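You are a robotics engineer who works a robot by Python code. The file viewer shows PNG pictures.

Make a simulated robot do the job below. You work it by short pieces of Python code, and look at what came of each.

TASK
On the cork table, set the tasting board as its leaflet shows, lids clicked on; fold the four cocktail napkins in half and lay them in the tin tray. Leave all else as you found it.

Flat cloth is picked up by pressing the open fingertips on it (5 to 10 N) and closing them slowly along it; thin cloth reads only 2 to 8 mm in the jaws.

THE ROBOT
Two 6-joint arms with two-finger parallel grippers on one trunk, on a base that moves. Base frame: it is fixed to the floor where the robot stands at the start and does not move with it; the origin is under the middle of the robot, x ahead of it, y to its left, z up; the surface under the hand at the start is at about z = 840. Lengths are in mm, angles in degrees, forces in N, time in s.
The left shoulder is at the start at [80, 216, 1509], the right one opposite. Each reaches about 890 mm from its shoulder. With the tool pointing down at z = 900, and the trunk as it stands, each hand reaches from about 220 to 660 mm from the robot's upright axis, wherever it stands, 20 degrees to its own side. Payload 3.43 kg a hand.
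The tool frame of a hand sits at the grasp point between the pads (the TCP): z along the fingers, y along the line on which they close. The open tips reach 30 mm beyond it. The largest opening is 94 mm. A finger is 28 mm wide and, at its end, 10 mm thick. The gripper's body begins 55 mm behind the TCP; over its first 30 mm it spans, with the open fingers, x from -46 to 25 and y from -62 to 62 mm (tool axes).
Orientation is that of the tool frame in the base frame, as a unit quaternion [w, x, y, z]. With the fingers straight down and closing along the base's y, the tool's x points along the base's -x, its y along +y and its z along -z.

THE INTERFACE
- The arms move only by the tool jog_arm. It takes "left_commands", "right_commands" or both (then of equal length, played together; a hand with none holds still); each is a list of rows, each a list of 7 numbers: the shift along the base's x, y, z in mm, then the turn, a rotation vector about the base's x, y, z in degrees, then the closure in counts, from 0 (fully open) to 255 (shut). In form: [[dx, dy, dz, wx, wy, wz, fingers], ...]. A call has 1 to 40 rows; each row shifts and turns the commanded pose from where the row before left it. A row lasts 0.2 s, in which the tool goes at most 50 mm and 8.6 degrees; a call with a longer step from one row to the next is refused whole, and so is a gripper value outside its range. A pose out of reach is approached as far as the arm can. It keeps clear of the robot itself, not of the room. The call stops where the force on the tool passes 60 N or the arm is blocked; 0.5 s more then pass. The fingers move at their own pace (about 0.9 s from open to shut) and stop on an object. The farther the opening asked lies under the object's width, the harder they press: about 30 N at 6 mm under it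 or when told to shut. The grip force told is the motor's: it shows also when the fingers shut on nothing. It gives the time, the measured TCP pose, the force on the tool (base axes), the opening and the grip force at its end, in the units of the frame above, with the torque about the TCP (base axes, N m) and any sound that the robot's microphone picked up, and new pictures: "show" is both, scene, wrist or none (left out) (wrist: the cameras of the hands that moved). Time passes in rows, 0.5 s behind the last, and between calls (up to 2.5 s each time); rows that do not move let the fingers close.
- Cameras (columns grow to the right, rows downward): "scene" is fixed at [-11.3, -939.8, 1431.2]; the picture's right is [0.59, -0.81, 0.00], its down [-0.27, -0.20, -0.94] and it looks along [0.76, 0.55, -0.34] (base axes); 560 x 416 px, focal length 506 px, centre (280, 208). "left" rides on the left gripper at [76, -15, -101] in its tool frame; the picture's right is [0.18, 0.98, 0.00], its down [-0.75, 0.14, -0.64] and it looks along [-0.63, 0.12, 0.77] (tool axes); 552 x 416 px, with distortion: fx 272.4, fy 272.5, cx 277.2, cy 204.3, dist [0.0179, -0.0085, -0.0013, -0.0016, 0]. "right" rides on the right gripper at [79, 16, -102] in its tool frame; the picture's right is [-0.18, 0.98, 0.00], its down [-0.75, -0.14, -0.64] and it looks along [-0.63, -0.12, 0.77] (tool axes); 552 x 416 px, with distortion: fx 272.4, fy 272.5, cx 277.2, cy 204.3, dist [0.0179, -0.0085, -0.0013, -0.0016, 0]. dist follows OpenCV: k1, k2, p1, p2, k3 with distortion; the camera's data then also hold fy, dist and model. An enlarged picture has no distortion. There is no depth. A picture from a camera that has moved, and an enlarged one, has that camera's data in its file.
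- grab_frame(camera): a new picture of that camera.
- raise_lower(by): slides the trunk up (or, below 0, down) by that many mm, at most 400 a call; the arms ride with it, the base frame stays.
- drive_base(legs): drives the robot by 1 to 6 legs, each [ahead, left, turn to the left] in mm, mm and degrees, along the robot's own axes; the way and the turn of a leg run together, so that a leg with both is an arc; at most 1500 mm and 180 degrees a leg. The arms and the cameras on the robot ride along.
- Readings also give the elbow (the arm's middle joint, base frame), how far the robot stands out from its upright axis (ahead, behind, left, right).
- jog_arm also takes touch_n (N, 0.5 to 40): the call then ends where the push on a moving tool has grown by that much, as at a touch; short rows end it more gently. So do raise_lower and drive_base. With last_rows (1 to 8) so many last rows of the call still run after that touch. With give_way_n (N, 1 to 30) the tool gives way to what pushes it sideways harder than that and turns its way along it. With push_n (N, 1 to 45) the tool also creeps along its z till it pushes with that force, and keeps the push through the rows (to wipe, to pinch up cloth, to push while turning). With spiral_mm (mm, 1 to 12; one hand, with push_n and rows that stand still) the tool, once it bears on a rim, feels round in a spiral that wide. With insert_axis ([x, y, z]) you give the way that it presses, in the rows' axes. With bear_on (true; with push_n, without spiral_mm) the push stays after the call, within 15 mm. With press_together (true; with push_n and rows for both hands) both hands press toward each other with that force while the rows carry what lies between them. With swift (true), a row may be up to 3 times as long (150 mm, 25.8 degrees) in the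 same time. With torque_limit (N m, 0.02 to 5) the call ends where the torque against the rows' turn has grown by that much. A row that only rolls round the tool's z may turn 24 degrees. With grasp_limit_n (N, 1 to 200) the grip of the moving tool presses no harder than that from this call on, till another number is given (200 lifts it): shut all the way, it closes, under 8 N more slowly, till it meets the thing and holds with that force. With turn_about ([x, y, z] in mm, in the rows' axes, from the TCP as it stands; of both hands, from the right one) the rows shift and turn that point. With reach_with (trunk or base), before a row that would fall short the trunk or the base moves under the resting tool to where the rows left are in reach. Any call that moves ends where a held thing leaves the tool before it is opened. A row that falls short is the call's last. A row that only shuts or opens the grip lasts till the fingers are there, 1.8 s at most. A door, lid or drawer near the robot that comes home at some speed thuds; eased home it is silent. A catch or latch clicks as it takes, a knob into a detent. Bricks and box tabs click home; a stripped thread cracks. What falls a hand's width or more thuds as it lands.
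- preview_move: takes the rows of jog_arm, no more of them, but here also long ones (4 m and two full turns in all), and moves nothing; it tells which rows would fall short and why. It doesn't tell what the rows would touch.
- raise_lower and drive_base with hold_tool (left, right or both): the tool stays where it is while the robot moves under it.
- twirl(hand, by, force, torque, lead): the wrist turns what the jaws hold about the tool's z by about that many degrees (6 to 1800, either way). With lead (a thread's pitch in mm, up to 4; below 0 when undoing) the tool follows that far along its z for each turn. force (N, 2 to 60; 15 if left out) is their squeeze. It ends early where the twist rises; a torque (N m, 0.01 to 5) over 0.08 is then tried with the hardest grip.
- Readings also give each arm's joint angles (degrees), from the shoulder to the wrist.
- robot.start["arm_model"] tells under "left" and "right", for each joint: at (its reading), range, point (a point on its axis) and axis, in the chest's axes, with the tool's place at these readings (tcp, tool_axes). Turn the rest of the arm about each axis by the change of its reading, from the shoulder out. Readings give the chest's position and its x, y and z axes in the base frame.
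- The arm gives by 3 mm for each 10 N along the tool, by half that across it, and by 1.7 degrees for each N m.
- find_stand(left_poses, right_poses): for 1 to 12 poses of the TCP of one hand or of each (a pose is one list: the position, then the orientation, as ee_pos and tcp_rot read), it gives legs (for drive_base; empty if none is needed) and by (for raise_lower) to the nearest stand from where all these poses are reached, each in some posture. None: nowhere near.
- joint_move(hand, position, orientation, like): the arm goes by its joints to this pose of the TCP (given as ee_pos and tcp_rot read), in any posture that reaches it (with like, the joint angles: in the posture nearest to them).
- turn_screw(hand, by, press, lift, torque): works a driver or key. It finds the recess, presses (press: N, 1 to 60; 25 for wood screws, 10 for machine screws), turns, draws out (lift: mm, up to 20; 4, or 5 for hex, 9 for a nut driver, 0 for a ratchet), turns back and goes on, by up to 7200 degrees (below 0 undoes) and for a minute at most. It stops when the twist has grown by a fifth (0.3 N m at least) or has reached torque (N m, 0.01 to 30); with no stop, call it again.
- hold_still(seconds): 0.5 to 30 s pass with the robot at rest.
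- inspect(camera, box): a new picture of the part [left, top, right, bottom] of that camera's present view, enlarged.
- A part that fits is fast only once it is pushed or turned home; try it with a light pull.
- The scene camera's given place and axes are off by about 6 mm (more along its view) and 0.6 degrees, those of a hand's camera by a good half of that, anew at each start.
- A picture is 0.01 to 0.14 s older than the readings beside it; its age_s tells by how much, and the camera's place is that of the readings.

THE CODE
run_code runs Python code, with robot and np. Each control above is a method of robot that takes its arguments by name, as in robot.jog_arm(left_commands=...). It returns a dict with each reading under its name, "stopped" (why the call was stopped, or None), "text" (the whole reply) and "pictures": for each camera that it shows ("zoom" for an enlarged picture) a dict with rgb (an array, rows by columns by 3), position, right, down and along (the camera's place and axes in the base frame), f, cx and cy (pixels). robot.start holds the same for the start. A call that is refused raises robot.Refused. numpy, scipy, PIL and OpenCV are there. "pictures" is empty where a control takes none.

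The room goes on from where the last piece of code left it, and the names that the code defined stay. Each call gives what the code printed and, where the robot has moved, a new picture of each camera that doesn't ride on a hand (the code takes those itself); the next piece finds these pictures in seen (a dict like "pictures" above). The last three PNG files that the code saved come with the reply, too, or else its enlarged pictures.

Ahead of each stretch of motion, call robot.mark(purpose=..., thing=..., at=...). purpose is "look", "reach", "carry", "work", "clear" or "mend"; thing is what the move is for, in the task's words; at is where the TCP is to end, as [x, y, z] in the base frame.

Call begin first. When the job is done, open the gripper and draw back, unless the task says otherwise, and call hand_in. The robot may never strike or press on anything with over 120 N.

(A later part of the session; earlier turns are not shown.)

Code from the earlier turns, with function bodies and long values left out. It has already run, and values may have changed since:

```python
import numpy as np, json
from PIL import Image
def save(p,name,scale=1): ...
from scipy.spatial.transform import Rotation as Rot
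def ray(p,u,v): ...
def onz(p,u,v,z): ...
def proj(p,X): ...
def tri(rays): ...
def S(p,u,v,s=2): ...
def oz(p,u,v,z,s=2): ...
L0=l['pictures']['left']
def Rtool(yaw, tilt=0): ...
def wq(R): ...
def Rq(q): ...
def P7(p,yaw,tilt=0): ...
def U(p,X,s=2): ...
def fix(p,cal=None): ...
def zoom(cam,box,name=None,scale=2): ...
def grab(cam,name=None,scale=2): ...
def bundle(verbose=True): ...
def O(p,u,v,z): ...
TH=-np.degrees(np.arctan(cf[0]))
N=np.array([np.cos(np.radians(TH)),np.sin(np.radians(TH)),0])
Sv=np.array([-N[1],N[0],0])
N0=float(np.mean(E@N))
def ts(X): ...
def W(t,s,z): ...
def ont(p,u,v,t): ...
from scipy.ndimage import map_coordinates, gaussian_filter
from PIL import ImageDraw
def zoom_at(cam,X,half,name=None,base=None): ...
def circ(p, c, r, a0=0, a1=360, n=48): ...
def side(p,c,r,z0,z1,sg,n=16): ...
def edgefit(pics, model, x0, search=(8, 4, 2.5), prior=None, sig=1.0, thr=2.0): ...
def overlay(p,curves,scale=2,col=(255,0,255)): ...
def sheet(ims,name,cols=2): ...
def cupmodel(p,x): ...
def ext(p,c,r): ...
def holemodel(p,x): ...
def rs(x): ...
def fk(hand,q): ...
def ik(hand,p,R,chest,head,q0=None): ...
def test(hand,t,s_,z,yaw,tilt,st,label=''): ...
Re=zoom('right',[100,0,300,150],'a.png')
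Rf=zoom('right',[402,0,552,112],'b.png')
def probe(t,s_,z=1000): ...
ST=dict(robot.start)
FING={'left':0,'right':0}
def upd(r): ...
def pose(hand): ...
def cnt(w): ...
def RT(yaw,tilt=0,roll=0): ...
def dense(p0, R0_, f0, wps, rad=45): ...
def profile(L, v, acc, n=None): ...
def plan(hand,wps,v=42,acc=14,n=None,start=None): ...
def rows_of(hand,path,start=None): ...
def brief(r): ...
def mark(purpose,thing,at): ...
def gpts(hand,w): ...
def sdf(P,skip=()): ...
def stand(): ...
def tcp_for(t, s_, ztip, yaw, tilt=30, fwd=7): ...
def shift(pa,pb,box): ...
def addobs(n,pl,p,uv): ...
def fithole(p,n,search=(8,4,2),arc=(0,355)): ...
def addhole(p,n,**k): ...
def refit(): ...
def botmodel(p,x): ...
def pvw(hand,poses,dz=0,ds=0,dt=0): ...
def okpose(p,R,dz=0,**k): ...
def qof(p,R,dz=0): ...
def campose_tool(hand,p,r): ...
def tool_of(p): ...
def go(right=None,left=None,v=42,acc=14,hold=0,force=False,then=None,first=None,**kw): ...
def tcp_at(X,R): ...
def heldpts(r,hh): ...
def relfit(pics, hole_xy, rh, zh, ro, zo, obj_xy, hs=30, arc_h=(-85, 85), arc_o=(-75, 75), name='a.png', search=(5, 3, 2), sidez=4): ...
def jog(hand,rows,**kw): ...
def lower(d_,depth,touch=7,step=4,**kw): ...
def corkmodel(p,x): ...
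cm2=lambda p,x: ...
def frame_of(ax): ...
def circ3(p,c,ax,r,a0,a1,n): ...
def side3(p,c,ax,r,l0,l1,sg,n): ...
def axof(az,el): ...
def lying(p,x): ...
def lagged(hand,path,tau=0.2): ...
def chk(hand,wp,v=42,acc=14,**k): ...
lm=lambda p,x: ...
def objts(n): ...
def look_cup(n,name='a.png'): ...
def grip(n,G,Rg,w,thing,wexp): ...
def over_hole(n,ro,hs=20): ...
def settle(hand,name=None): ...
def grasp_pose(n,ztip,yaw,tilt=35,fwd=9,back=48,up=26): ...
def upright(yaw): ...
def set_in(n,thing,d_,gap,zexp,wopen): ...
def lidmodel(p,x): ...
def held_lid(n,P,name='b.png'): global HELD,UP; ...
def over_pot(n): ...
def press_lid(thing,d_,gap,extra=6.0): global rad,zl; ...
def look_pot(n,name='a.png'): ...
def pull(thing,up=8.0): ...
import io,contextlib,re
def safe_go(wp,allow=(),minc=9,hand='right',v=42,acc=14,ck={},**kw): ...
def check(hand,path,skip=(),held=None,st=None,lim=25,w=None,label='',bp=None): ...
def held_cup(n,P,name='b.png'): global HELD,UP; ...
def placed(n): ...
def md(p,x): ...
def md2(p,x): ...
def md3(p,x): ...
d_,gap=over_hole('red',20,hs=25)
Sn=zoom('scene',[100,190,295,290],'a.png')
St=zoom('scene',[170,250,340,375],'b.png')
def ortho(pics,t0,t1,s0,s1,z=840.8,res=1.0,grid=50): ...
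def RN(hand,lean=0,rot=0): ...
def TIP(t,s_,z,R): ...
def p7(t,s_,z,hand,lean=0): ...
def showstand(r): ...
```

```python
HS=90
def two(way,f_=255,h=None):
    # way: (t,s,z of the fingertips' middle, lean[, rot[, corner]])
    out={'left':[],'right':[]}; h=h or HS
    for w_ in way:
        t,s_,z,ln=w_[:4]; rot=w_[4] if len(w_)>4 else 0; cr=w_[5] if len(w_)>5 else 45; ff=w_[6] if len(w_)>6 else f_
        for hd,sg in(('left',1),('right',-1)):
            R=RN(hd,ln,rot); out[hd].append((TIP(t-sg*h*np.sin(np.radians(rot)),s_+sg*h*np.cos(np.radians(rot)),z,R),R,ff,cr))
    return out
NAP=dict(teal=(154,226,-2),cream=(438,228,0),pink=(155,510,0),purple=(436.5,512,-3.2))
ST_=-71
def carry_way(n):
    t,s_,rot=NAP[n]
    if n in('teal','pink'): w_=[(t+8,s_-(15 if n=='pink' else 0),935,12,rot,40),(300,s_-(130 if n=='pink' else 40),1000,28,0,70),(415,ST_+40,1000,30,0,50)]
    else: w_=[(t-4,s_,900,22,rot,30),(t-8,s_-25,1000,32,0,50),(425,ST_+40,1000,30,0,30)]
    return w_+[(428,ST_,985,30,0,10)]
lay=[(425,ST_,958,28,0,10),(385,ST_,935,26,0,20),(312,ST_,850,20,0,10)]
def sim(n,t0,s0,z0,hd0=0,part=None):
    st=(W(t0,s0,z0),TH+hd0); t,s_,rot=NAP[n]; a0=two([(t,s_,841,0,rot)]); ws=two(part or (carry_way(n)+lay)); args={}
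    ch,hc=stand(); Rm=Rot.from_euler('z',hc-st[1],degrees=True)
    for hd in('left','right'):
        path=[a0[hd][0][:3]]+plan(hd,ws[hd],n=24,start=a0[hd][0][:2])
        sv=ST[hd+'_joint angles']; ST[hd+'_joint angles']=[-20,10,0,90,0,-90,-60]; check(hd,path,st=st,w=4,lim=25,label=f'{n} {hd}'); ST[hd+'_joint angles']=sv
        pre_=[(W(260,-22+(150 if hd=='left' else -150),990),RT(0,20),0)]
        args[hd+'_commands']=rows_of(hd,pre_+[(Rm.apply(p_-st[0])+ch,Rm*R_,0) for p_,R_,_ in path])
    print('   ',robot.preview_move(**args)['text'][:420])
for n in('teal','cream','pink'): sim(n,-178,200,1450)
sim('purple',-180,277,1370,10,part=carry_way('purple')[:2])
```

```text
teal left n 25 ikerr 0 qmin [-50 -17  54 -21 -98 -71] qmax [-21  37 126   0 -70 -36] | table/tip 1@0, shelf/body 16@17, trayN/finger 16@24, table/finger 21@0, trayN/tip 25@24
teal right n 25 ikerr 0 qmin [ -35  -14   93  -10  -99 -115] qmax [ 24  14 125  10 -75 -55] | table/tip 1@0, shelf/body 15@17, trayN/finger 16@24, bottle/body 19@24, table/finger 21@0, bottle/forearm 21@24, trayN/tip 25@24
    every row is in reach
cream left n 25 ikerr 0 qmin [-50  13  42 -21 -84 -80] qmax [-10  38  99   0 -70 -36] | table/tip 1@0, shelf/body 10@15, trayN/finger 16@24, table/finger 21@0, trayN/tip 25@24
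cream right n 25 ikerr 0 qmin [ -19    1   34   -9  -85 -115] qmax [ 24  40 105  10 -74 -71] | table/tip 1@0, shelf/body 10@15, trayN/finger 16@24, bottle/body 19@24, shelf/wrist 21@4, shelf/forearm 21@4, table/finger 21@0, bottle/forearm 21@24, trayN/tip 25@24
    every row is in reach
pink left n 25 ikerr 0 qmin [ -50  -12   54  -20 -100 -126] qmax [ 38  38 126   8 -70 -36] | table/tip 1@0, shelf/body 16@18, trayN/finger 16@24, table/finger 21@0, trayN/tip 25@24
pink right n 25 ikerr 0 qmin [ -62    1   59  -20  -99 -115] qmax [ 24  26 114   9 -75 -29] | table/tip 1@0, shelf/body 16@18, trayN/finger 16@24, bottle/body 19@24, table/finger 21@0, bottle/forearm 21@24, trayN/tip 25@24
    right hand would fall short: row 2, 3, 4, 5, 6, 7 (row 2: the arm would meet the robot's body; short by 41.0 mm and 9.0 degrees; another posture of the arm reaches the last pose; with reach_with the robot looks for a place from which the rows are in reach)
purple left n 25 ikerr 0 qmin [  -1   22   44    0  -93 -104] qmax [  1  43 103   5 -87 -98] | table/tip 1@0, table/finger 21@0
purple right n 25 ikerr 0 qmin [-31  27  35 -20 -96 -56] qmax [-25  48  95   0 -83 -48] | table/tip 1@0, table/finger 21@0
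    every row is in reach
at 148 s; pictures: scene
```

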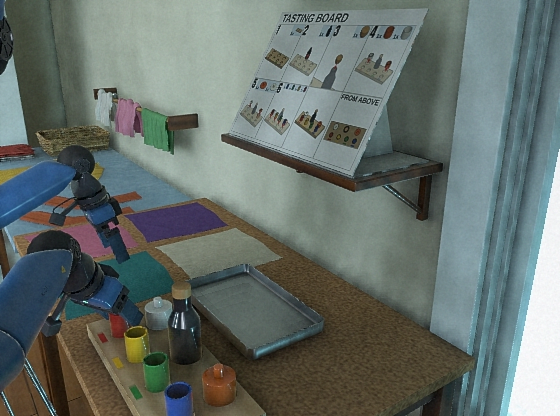

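```python
HS=98
def carry_way(n):
    t,s_,rot=NAP[n]
    if n=='teal': w_=[(t+14,s_,935,12,rot,40),(300,s_-40,1000,28,0,70),(410,ST_+40,1000,30,0,50)]
    elif n=='pink': w_=[(t+25,s_-20,935,10,rot,40),(300,s_-130,1000,26,0,70),(410,ST_+40,1000,30,0,50)]
    else: w_=[(t-6,s_,900,22,rot,30),(t-14,s_-25,1000,32,0,50),(415,ST_+40,1000,32,0,30)]
    return w_+[(422,ST_,985,31,0,10)]
for n in('teal','cream','pink'): sim(n,-176,268,1409)
sim('purple',-176,268,1310,0,part=[(430,512,900,15,-3,30),(420,490,995,34,0,50),(415,300,1000,36,0,50)])
```

```text
teal left n 25 ikerr 0 qmin [ -54  -10   44  -23 -108  -61] qmax [-32  47 127   0 -72 -32] | table/tip 1@0, trayN/finger 16@24, table/finger 21@0, shelf/body 23@16, trayN/tip 25@24
teal right n 25 ikerr 0 qmin [ -19  -17   93   -5 -105 -124] qmax [ 34  19 134  14 -83 -70] | table/tip 1@0, bottle/forearm 15@24, trayN/finger 16@24, bottle/body 19@24, table/finger 21@0, shelf/body 23@16, trayN/tip 25@24
    every row is in reach
cream left n 25 ikerr 0 qmin [-54  17  45 -23 -90 -74] qmax [-16  47 100   0 -72 -32] | table/tip 1@0, trayN/finger 16@24, shelf/body 19@12, table/finger 21@0, trayN/tip 25@24
cream right n 25 ikerr 0 qmin [ -10    6   56   -4  -91 -124] qmax [ 34  32 111  14 -83 -81] | table/tip 1@0, bottle/forearm 15@24, trayN/finger 16@24, shelf/body 17@10, bottle/body 19@24, table/finger 21@0, shelf/wrist 21@4, shelf/forearm 21@4, trayN/tip 25@24
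    every row is in reach
pink left n 25 ikerr 0 qmin [ -54  -12   44  -23 -108 -116] qmax [ 26  48 132   4 -72 -32] | table/tip 1@0, trayN/finger 16@24, table/finger 21@0, shelf/body 22@18, trayN/tip 25@24
pink right n 25 ikerr 0 qmin [ -55    4   85  -16 -109 -124] qmax [ 34  20 123  14 -83 -35] | table/tip 1@0, bottle/forearm 15@24, trayN/finger 16@24, bottle/body 19@24, table/finger 21@0, shelf/body 22@18, trayN/tip 25@24
    every row is in reach
purple left n 25 ikerr 0 qmin [ -13   17   70   -8 -106 -107] qmax [  15   35  122    8 -103  -81] | table/tip 1@0, table/finger 21@0
purple right n 25 ikerr 0 qmin [ -41   20   23  -21 -103  -75] qmax [-22  59 117   0 -82 -51] | table/tip 1@0, table/finger 21@0
    every row is in reach
at 148 s; pictures: scene
```

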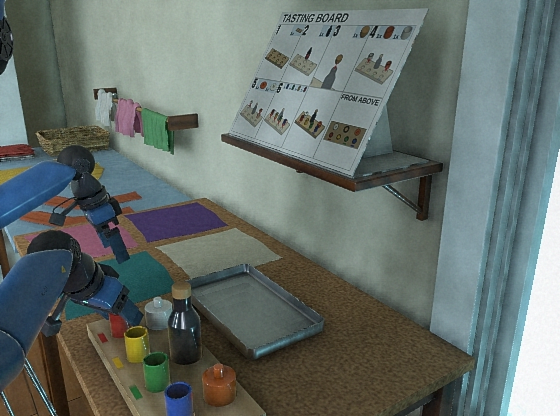

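```python
t,s_,rot=NAP['teal']; tg=two([(t,s_,890,0,rot)],cnt(50))
p,R=pose('right')
wr=[(p+[0,0,56],R,cnt(55),22),(W(140,60,985),RT(60,15),cnt(50),50),tg['right'][0]]
wl=[tg['left'][0]]
chk('right',wr,lim=25,label='R'); chk('left',wl,lim=25,label='L')
n=len(plan('right',wr))
print(robot.preview_move(right_commands=rows_of('right',plan('right',wr)),left_commands=rows_of('left',plan('left',wl,n=n)))['text'],n,len(plan('left',wl)))
```

```text
R n 14 ikerr 0 qmin [ -58  -32   93  -16 -108  -32] qmax [-50  14 138   3 -67  29] | red/tip 7@0, red/finger 8@0, white/tip 10@0, yellow/finger 23@0
R lag n 17 ikerr 0 qmin [ -58  -32   93  -17 -108  -32] qmax [-50  14 137   2 -66  29] | red/tip 7@0, red/finger 8@0, white/tip 9@0, yellow/finger 22@0, board/tip 22@0
L n 16 ikerr 0 qmin [   6  -22  120    0 -111 -119] qmax [ 26  -9 134   6 -97  -7] | 
L lag n 19 ikerr 0 qmin [   6  -22  120    0 -111 -119] qmax [ 26  -9 134   6 -97  -6] | 
every row is in reach 14 16
at 148 s; pictures: scene
```

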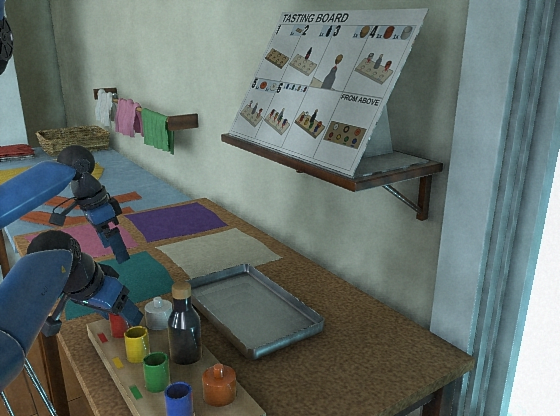

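```python
mark('reach','teal napkin',W(t,s_-HS,871))
r=go(right=wr,left=wl)
ch,hd=stand(); Dv=Rot.from_euler('z',-hd,degrees=True).apply(W(-178,266,ch[2])-ch); print(Dv)
r=upd(robot.drive_base(legs=[[float(Dv[0]),float(Dv[1]),0.0]],hold_tool='both')); brief(r); print(ts(stand()[0]),stand()[1]-TH,r['stands out'])
PR=grab('right','a.png'); PL=grab('left','b.png')
sheet([ortho([PR],0,320,60,400,res=0.5),ortho([PL],0,320,60,400,res=0.5)],'c.png')
```

```text
t=152.0 stopped: None
  left ts [157.1 324.1 920.1] F [-2.9, -3.5, -0.4] w 50.0 g 0.1 q [  26   -9  120    0 -111 -119]
  right ts [150.2 127.6 917.9] F [-0.6, -5.1, -0.3] w 50.7 g 0.0 q [ -55   14   92    0 -107  -32]
  > left joints allow a turn about the tool's z of: [50.0, -290.0]
  > right joints allow a turn about the tool's z of: [200.0, -140.0]
[  2.7 288.5   0. ]
t=158.1 stopped: None
  left ts [158.  321.8 920.2] F [-3.5, -2.9, -0.1] w 50.0 g 0.1 q [ -32   -7  118    0 -111  -60]
  right ts [150.5 124.6 917.3] F [0.3, -4.7, -0.6] w 50.7 g 0.0 q [ -17  -14  124    0 -110  -71]
[-177.4  264.4 1408.7] 0.38056386718036705 [390.0, 390.0, 380.0, 330.0]
at 158 s; pictures: scene, a.png, b.png, c.png
```

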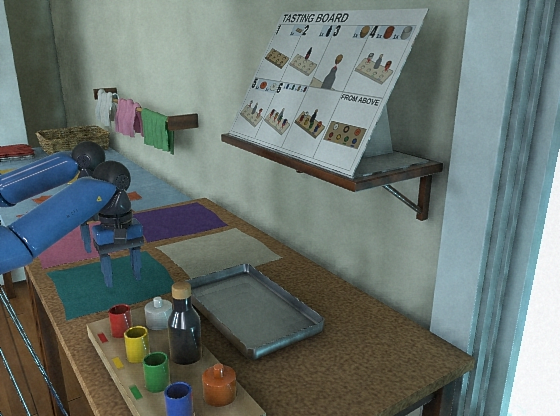

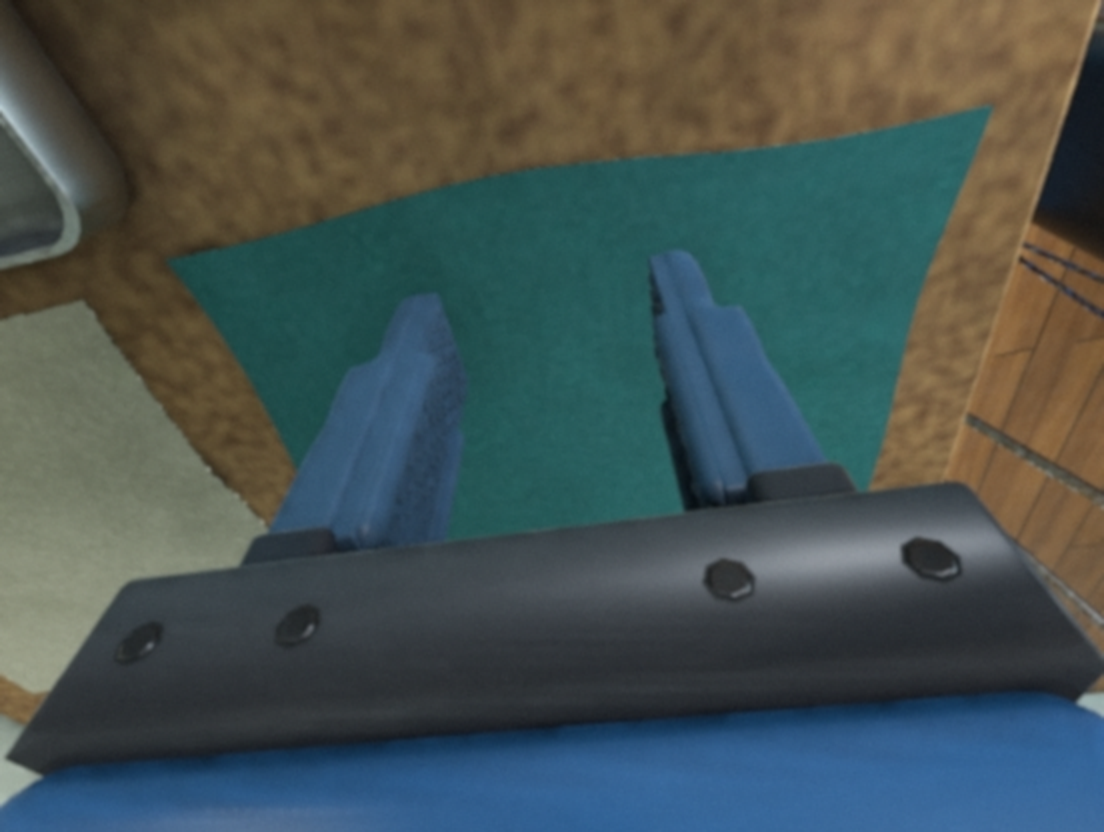

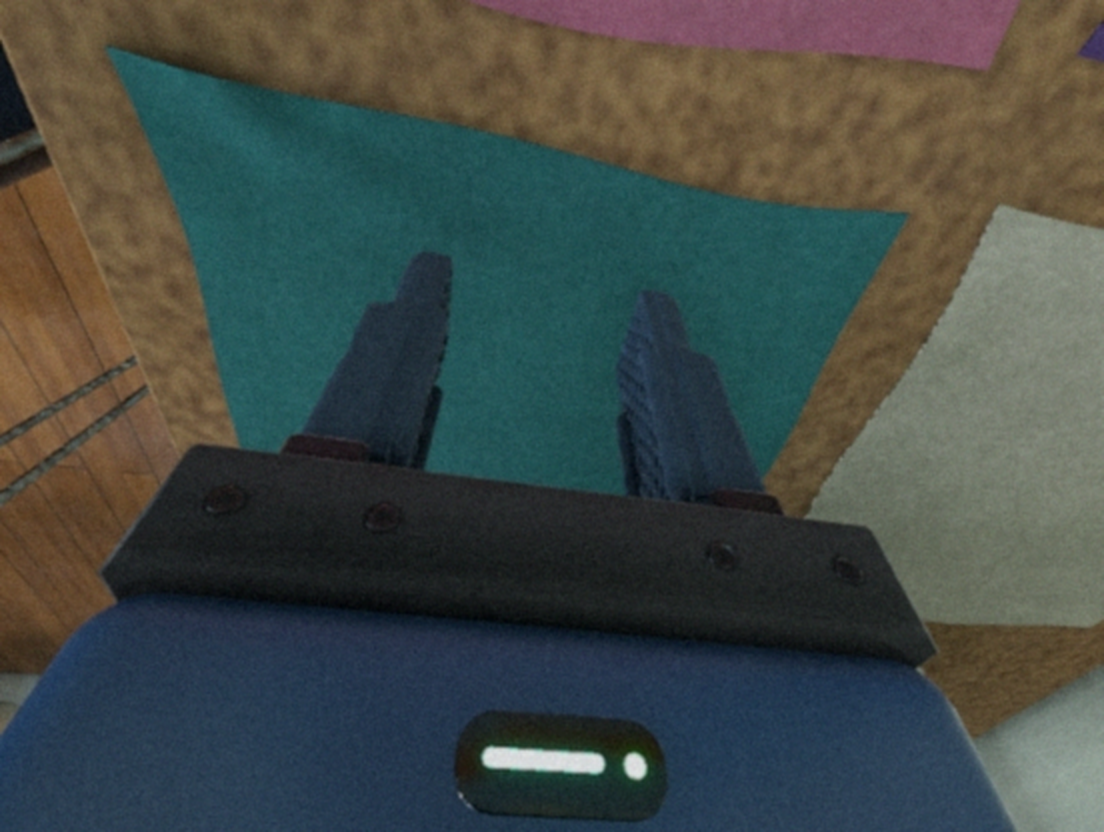

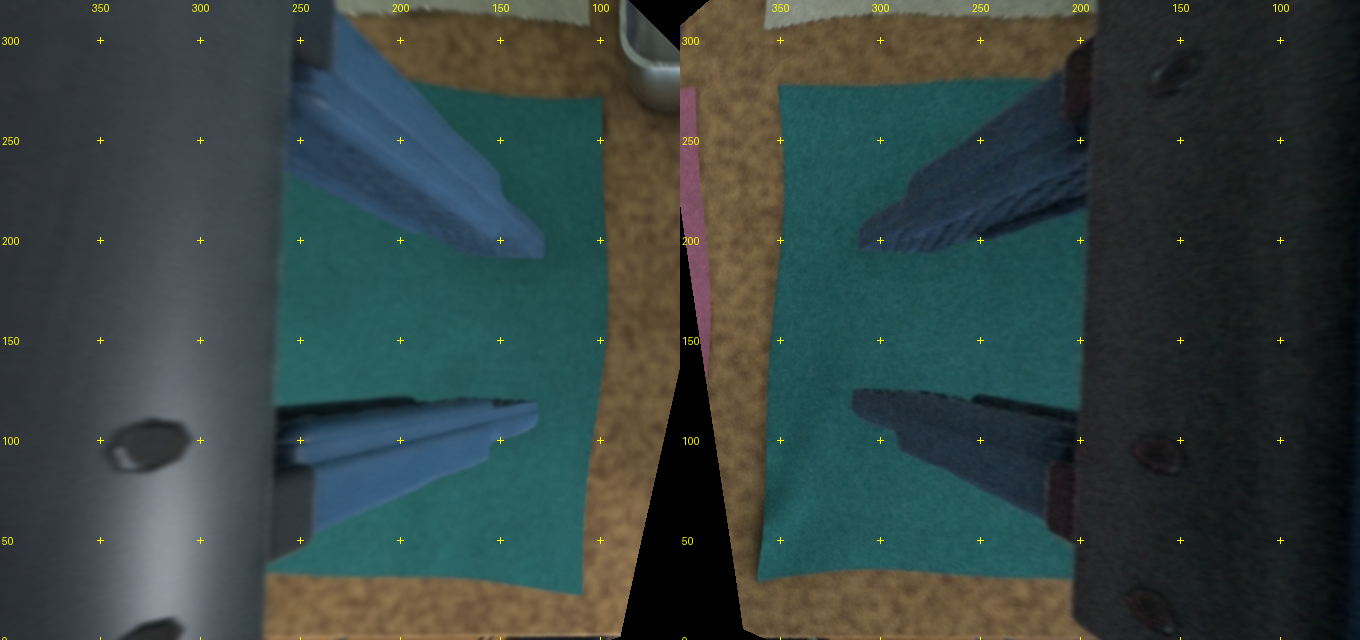

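```python
def pinch(name,tr,sr,tl,sl,rot,w0=50,push=7):
    tR_=TIP(tr,sr,843,RN('right',0,rot)); tL_=TIP(tl,sl,843,RN('left',0,rot))
    mark('reach',name+' napkin',tR_)
    r=go(right=[(tR_,RN('right',0,rot),cnt(w0))],left=[(tL_,RN('left',0,rot),cnt(w0))],v=18,acc=8)
    mark('work',name+' napkin',tR_-[0,0,2])
    rows=[[0,0,0,0,0,0,round(cnt(w0))]]*4+[[0,0,0,0,0,0,float(round(c))] for c in np.linspace(cnt(w0),255,10)[1:]]+[[0,0,0,0,0,0,255]]
    r=upd(robot.jog_arm(left_commands=rows,right_commands=rows,push_n=push)); FING['left']=FING['right']=255; brief(r); return r
r=pinch('teal',149,128,156,324,-2)
PR=grab('right','a.png'); PL=grab('left','b.png'); Zs=zoom('scene',[40,220,200,340],'c.png')
```

```text
t=159.4 stopped: None
  left ts [155.8 323.7 872.8] F [-4.1, -3.1, -1.1] w 50.0 g 0.1 q [ -32   -9  112    0 -102  -61]
  right ts [149.2 127.8 872.4] F [-1.0, -8.3, 1.5] w 50.7 g 0.0 q [ -18  -15  117    0 -102  -70]
  > left joints allow a turn about the tool's z of: [110.0, -230.0]
  > right joints allow a turn about the tool's z of: [240.0, -100.0]
t=168.9 stopped: None
  left ts [154.4 322.9 871.2] F [-7.6, -1.6, 7.2] w 4.1 g 3.9 q [ -32   -9  111    0 -102  -60]
  right ts [147.7 127.7 871.4] F [-0.6, -4.4, 6.2] w 2.0 g 29.7 q [ -18  -16  117    0 -101  -70]
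  > left joints allow a turn about the tool's z of: [110.0, -230.0]
  > right joints allow a turn about the tool's z of: [240.0, -100.0]
at 169 s; pictures: scene, a.png, b.png, c.png
```

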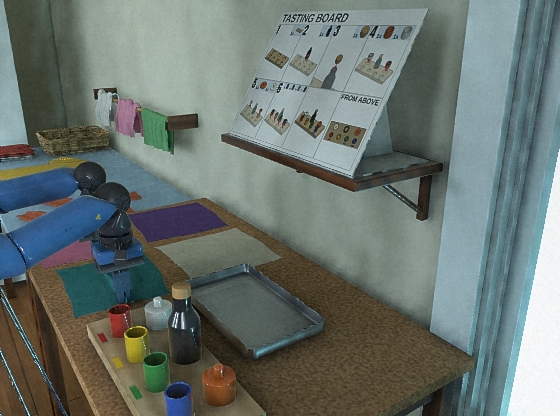

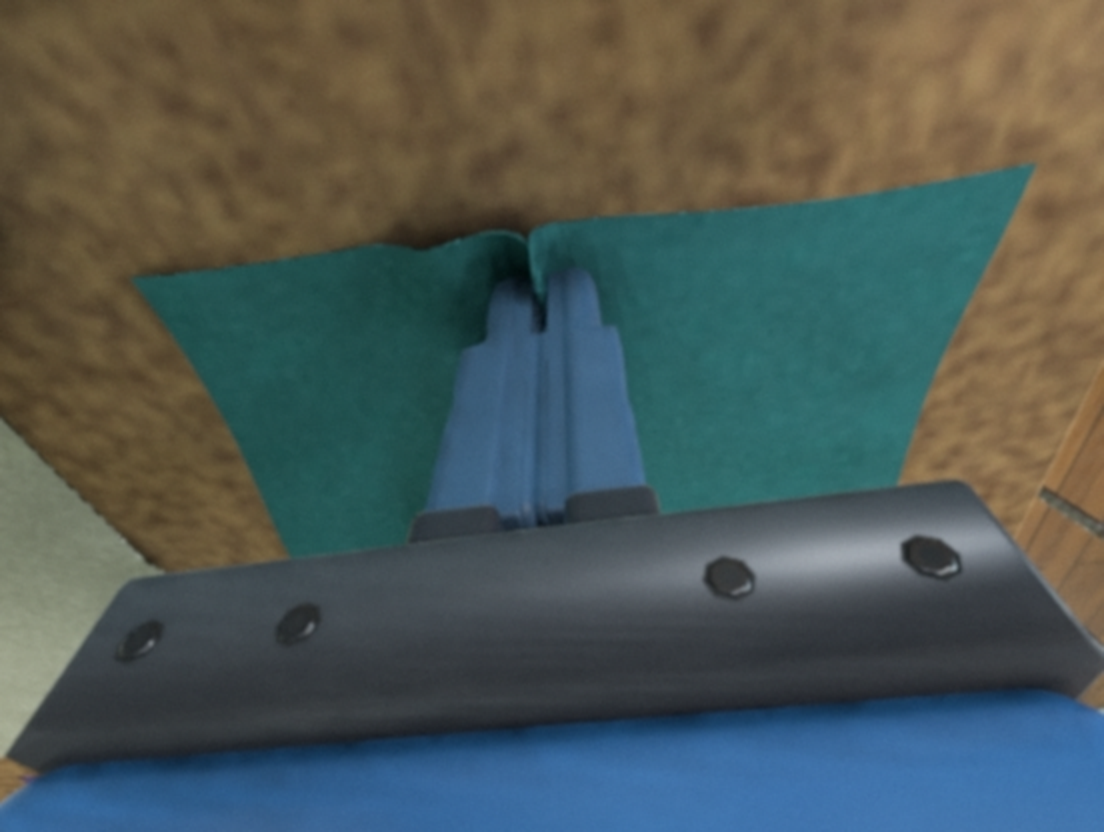

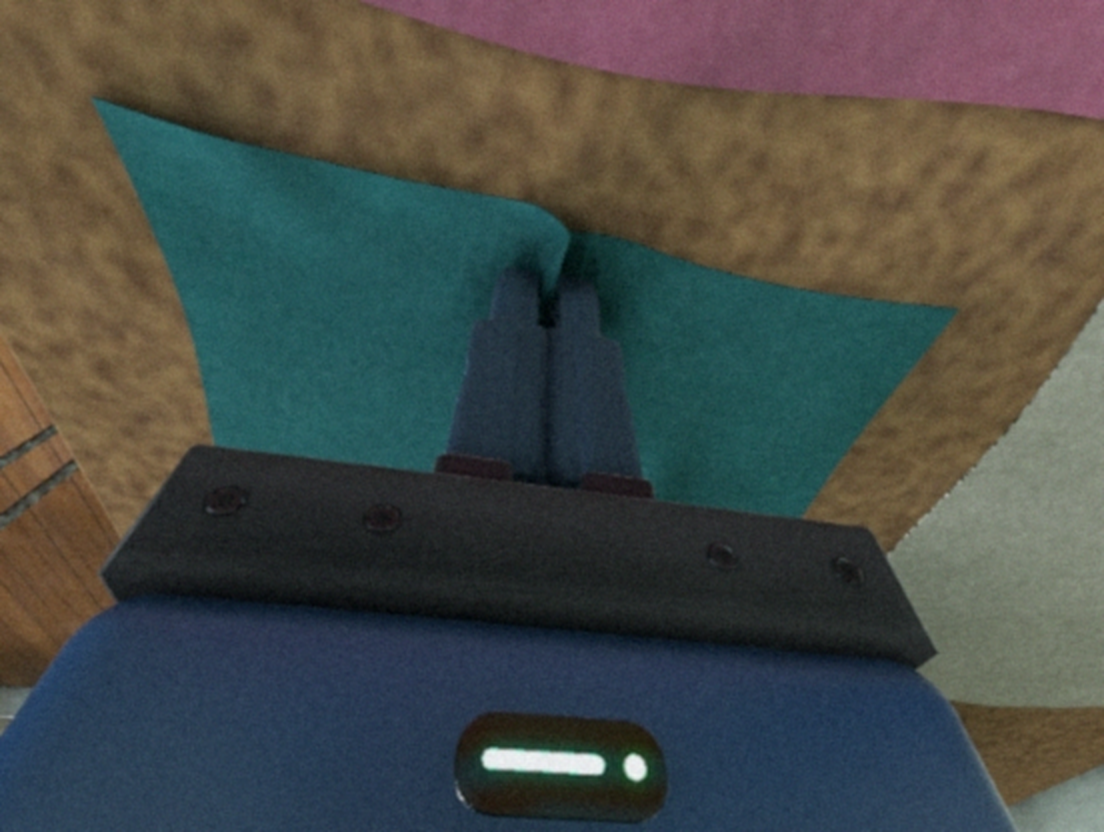

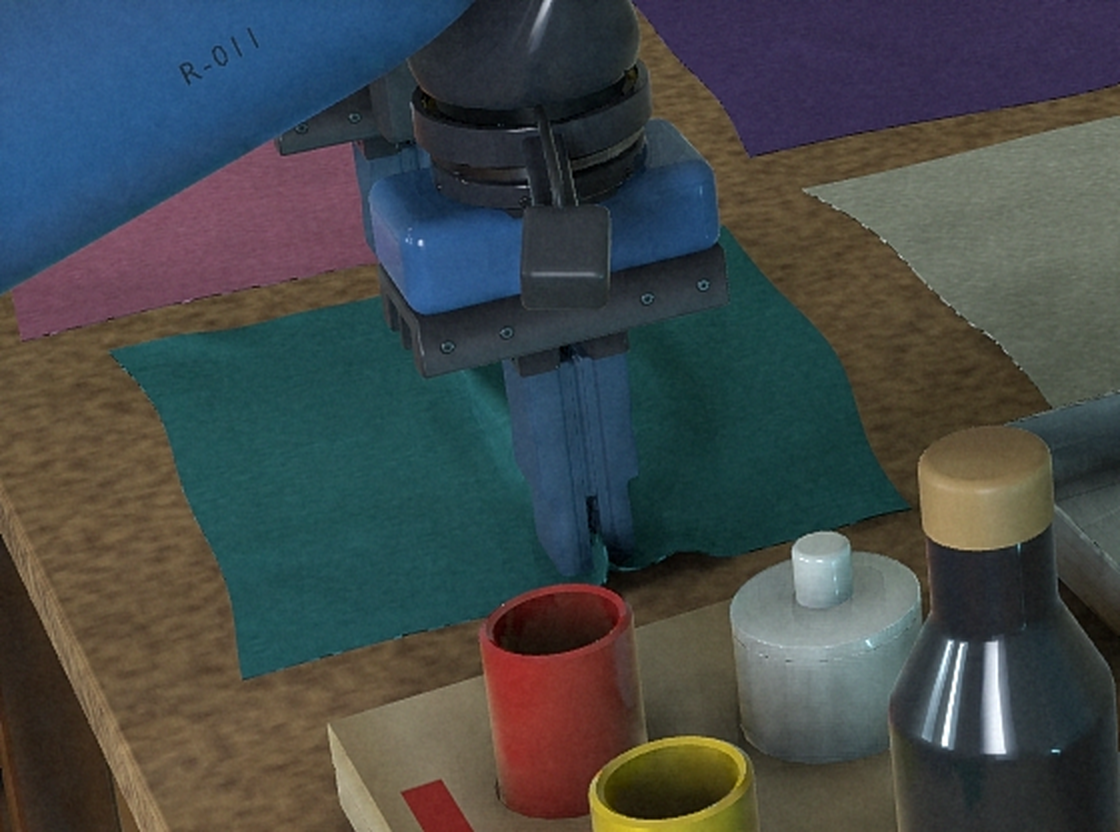

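```python
sheet([ortho([PR],0,320,60,400,res=0.5),ortho([PL],0,320,60,400,res=0.5)],'c.png')
zoom('right',[215,100,325,180],'a.png'); zoom('left',[215,90,325,170],'b.png'); print(r['text'])
```

```text
time_s: 168.9
left_ee_pos: [661.2, 107.8, 871.2]
left_tcp_rot: [0.001, 0.826, 0.564, 0.001]
left_force: [-7.6, -1.6, 7.2]
left_mean force: [-6.62, -2.32, 6.83]
left_torque: [0.17, -0.46, 0.16]
left_gripper_width: 4.1
left_finger_force: 3.9
left_joint angles: [-32.0, -8.9, 0.0, 111.1, 0.0, -102.2, -60.2]
left_elbow: [463.0, 355.0, 1045.0]
right_ee_pos: [589.6, -73.9, 871.4]
right_tcp_rot: [0.0, -0.564, 0.826, -0.001]
right_force: [-0.6, -4.4, 6.2]
right_mean force: [-0.85, -5.61, 6.69]
right_torque: [0.68, 0.3, -0.13]
right_gripper_width: 2.0
right_finger_force: 29.7
right_joint angles: [-17.7, -15.5, 0.0, 116.9, -0.1, -101.4, -70.1]
right_elbow: [272.0, -65.0, 1050.0]
left joints allow a turn about the tool's z of: [110.0, -230.0]
right joints allow a turn about the tool's z of: [240.0, -100.0]
trunk travel left (down, up): [-740.0, 100.0]
robot x, y, heading: [329.6, 162.7, -19.0]
stands out: [380.0, 390.0, 380.0, 330.0]
chest position: [327.0, 163.5, 1408.7]
chest axes: [[0.9445, -0.3285, 0.0012], [0.3285, 0.9445, -0.0001], [-0.0011, 0.0005, 1.0]]
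at 169 s; pictures: c.png, a.png, b.png
```

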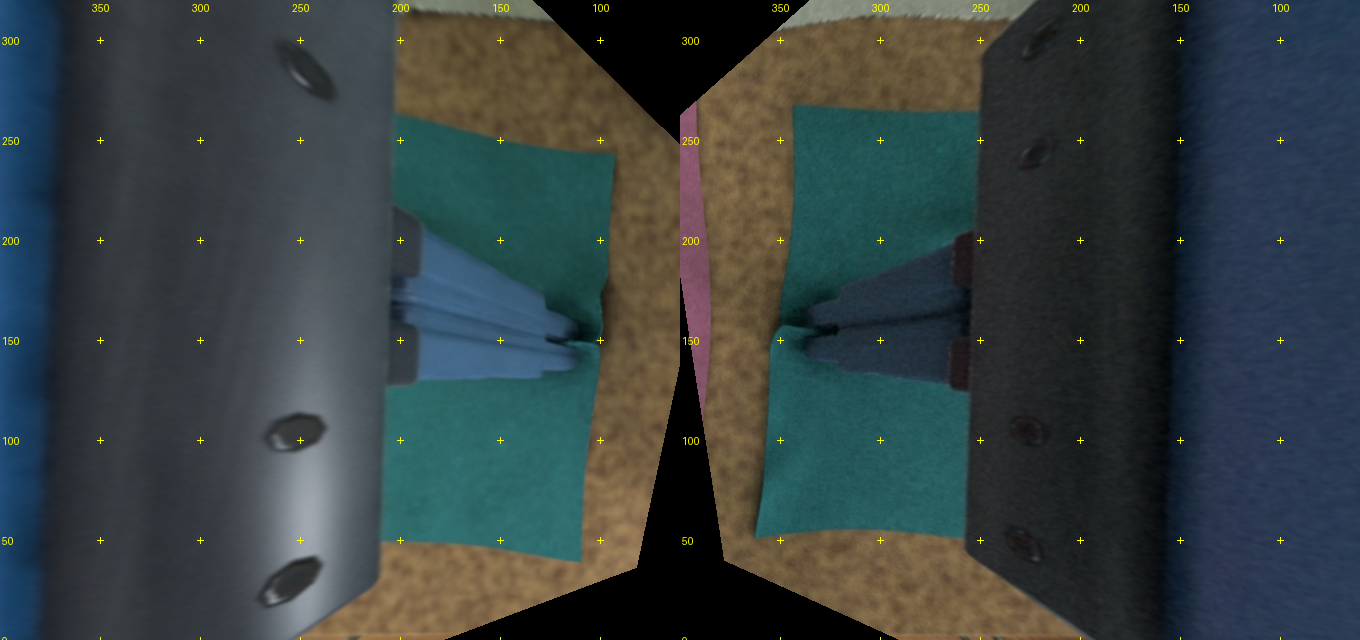

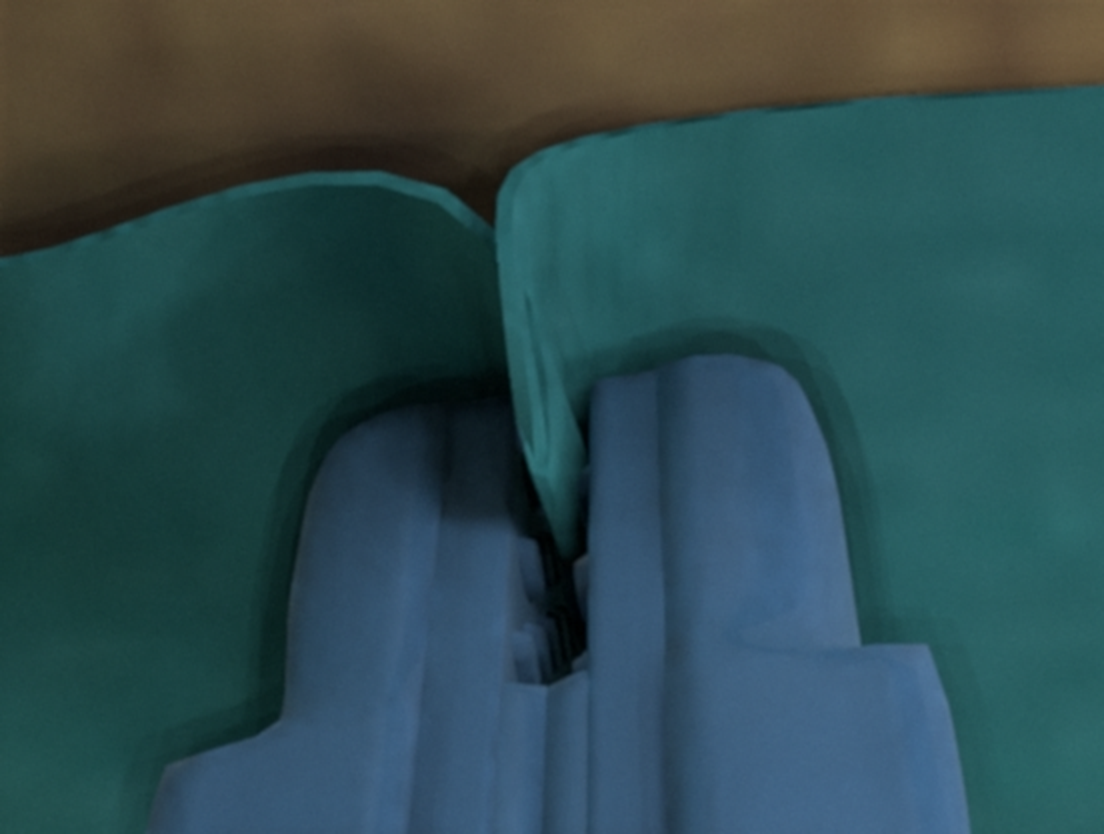

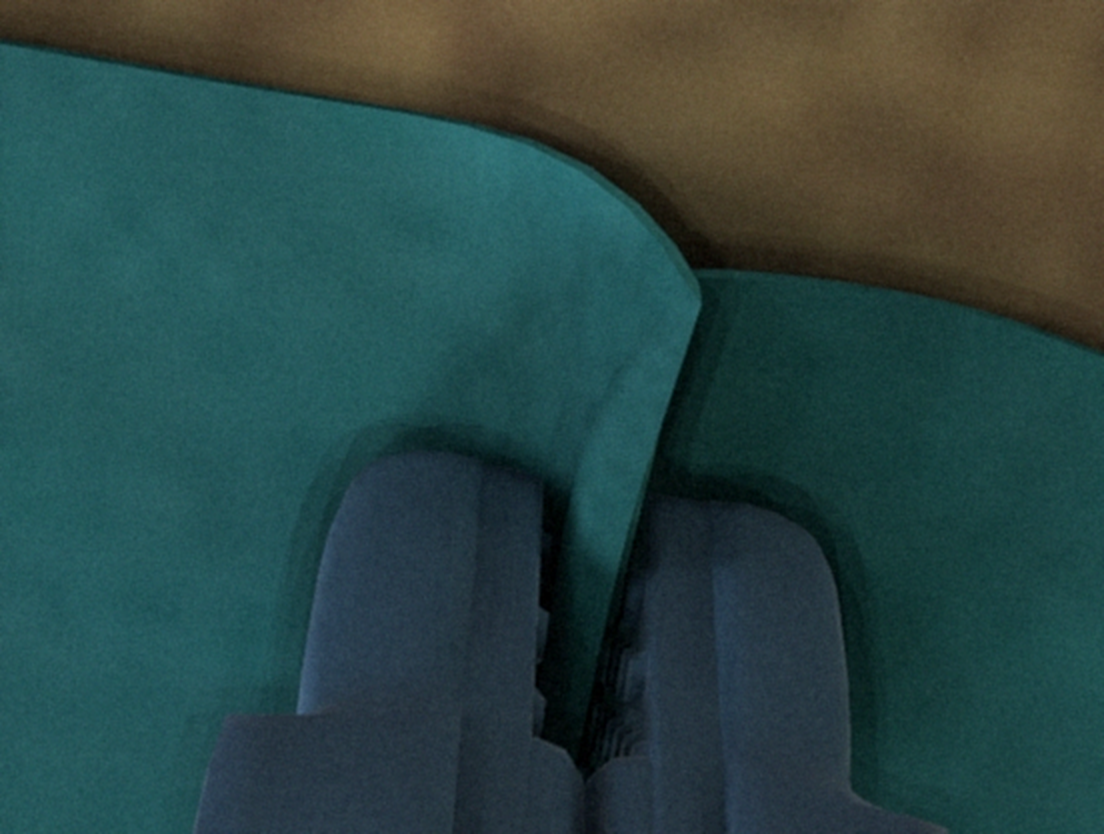

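```python
mark('work','teal napkin',pose('left')[0])
r=jog('left',[[0,0,0,0,0,0,255]])
zoom('left',[215,90,325,170],'b.png');
```

```text
t=169.2 stopped: None
  left ts [154.4 322.9 871.2] F [-7.4, -2.0, 6.9] w 4.1 g 4.0 q [ -32   -9  111    0 -102  -60]
  right ts [147.7 127.7 871.4] F [-0.5, -4.6, 5.9] w 2.0 g 30.7 q [ -18  -16  117    0 -101  -70]
  > left joints allow a turn about the tool's z of: [110.0, -230.0]
at 169 s; pictures: scene, b.png
```

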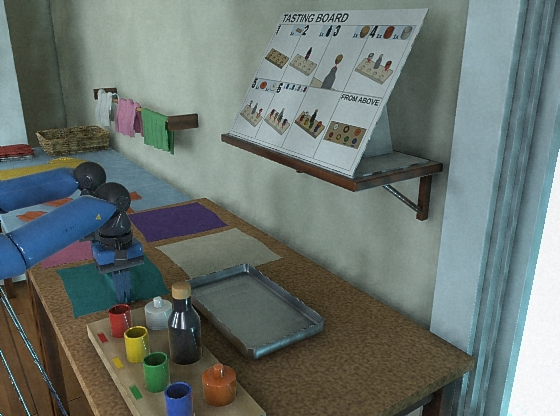

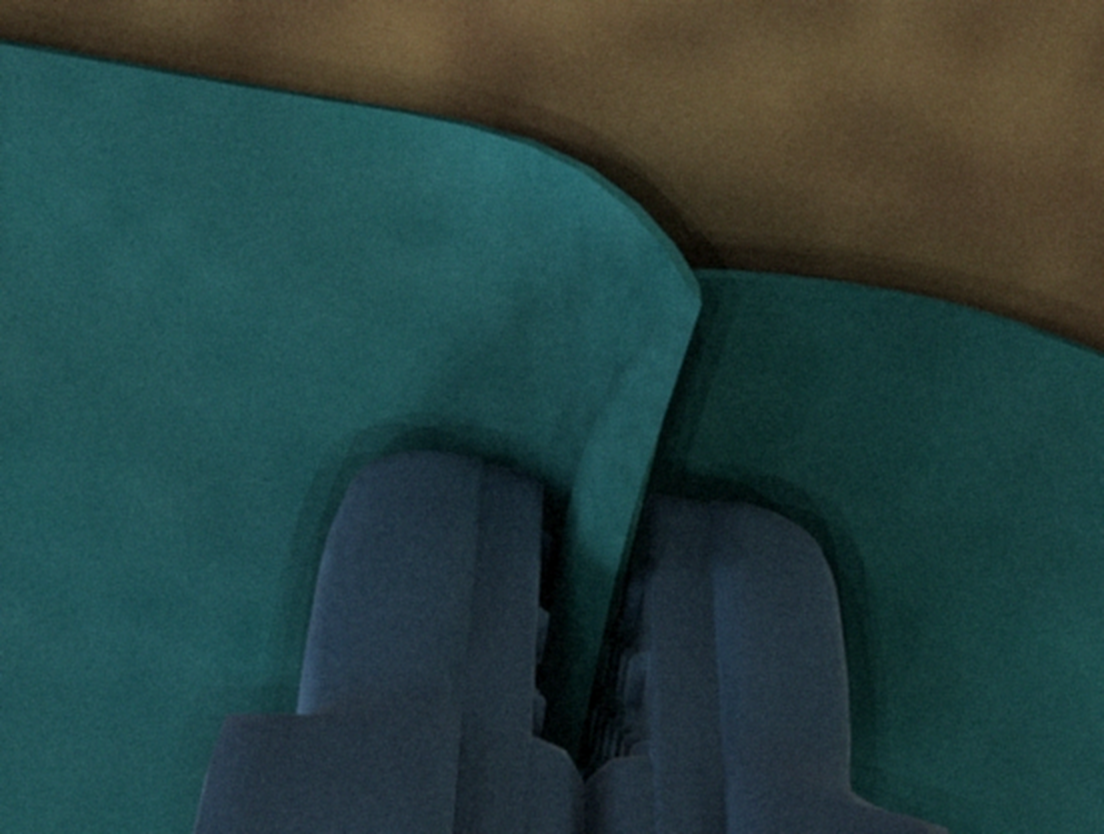

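```python
mark('mend','teal napkin',pose('left')[0])
r=jog('left',[[0,0,0,0,0,0,231],[0,0,0,0,0,0,255]])
zoom('left',[215,90,325,170],'b.png'); PL=grab('left'); ortho([PL],0,320,60,400,res=0.5).save('c.png')
```

```text
t=180.3 stopped: None
  left ts [154.5 322.9 871.6] F [-4.1, -2.9, -0.8] w 2.0 g 11.5 q [ -32   -9  111    0 -102  -60]
  right ts [147.9 127.7 871.3] F [-2.2, -4.8, 7.0] w 2.0 g 29.4 q [ -18  -16  117    0 -102  -70]
  > left joints allow a turn about the tool's z of: [110.0, -230.0]
at 180 s; pictures: scene, b.png, c.png
```

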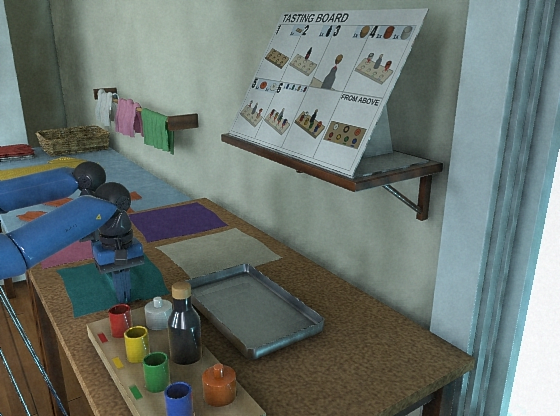

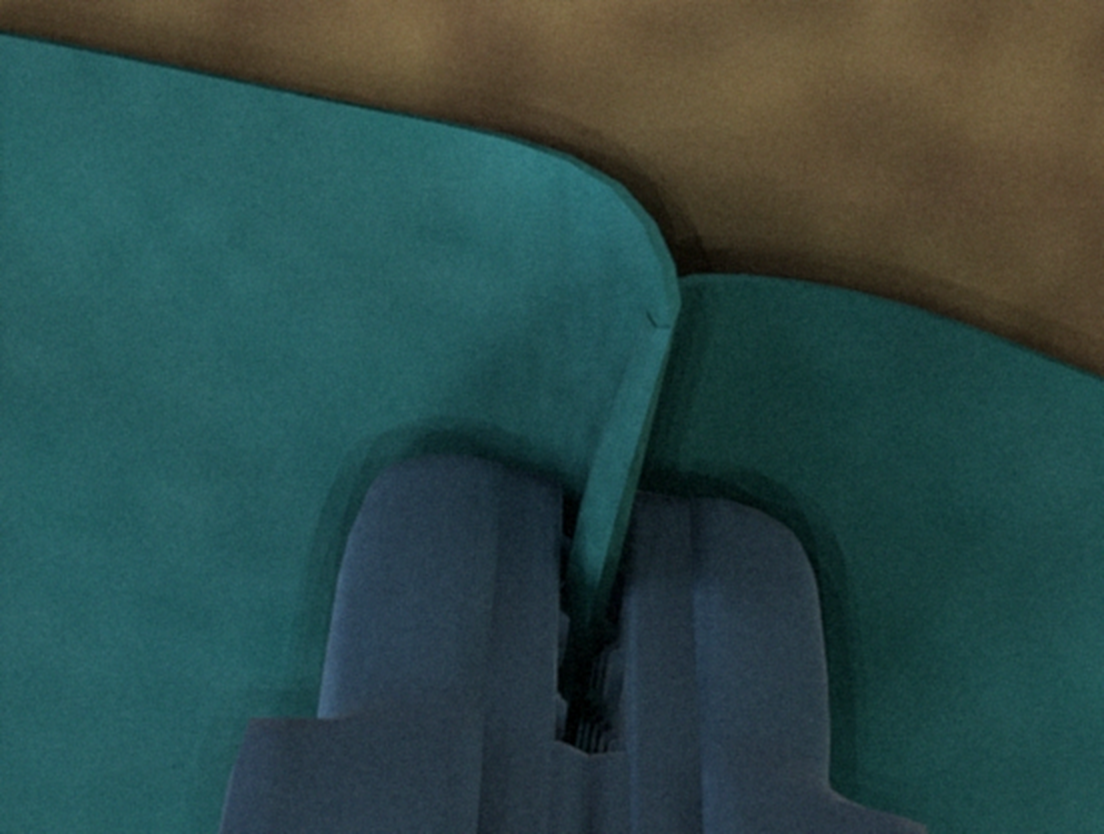

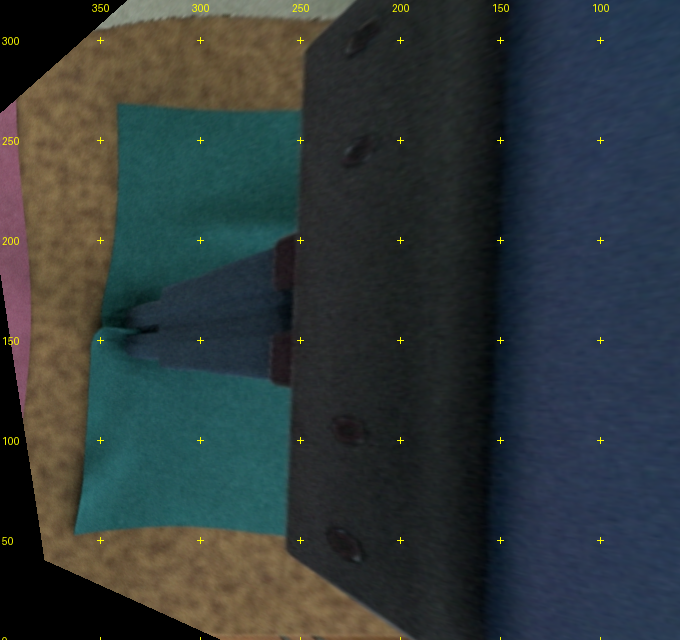

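```python
def crease():
    pr,Rr=pose('right');pl,Rl=pose('left'); a_=ts(pr+Rr.apply([0,0,30])); b_=ts(pl+Rl.apply([0,0,30])); return (a_+b_)/2,np.linalg.norm((b_-a_)[:2])/2,a_,b_
def go2(way,h,f_=255,lim=12,allow=('table/tip',),v=34,acc=9,**kw):
    ws=two(way,f_,h); n=max(len(plan(hd,ws[hd],v,acc)) for hd in ws); bad=[]
    for hd in ws:
        buf=io.StringIO()
        with contextlib.redirect_stdout(buf): check(hd,plan(hd,ws[hd],n=n,v=v,acc=acc),lim=20,label=hd,w=4 if f_==255 else None)
        tx=buf.getvalue(); print(tx,end=''); bad+=[(a_,b_,c_) for a_,b_,c_ in re.findall(r'(\w+)/(\w+) (-?\d+)@',tx) if int(c_)<lim and a_+'/'+b_ not in allow]
    if bad: raise RuntimeError(f'too close {bad}')
    r=go(right=ws['right'],left=ws['left'],v=v,acc=acc,**kw); print('crease',crease()); return r
c,h,_,_=crease(); print(c,h)
way=[(c[0]+6,c[1],935,12,-1.5,40),(245,c[1]-10,1000,26,0)]
mark('work','teal napkin',two(way)['right'][-1][0])
r=go2(way,h+0.5,hold=2)
grab('right','a.png'); grab('left','b.png'); Zs=zoom('scene',[70,180,250,315],'c.png')
```

```text
[151.3 225.2 841.5] 97.6651610797162
left n 10 ikerr 0 qmin [ -36  -11  112  -15 -108  -62] qmax [ -32   -3  131    0 -102  -58] | table/tip 5@0
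right n 10 ikerr 0 qmin [ -20  -18  118   -7 -105  -77] qmax [ -16  -10  138    0 -102  -69] | table/tip 5@0
t=182.9 stopped: None
  left ts [ 233.   314.3 1022.6] F [-4.6, -4.5, -0.4] w 2.0 g 11.7 q [ -34   -3  130  -15 -105  -62]
  right ts [ 232.7  117.  1024.3] F [-0.4, -6.0, -0.2] w 2.0 g 29.9 q [ -16  -10  137   -7 -102  -77]
  > left joints allow a turn about the tool's z of: [110.0, -230.0]
  > right joints allow a turn about the tool's z of: [250.0, -90.0]
crease (array([246. , 215.7, 996.5]), np.float64(98.57972098410046), array([246. , 117.1, 997.4]), array([246. , 314.3, 995.5]))
at 184 s; pictures: scene, a.png, b.png, c.png
```

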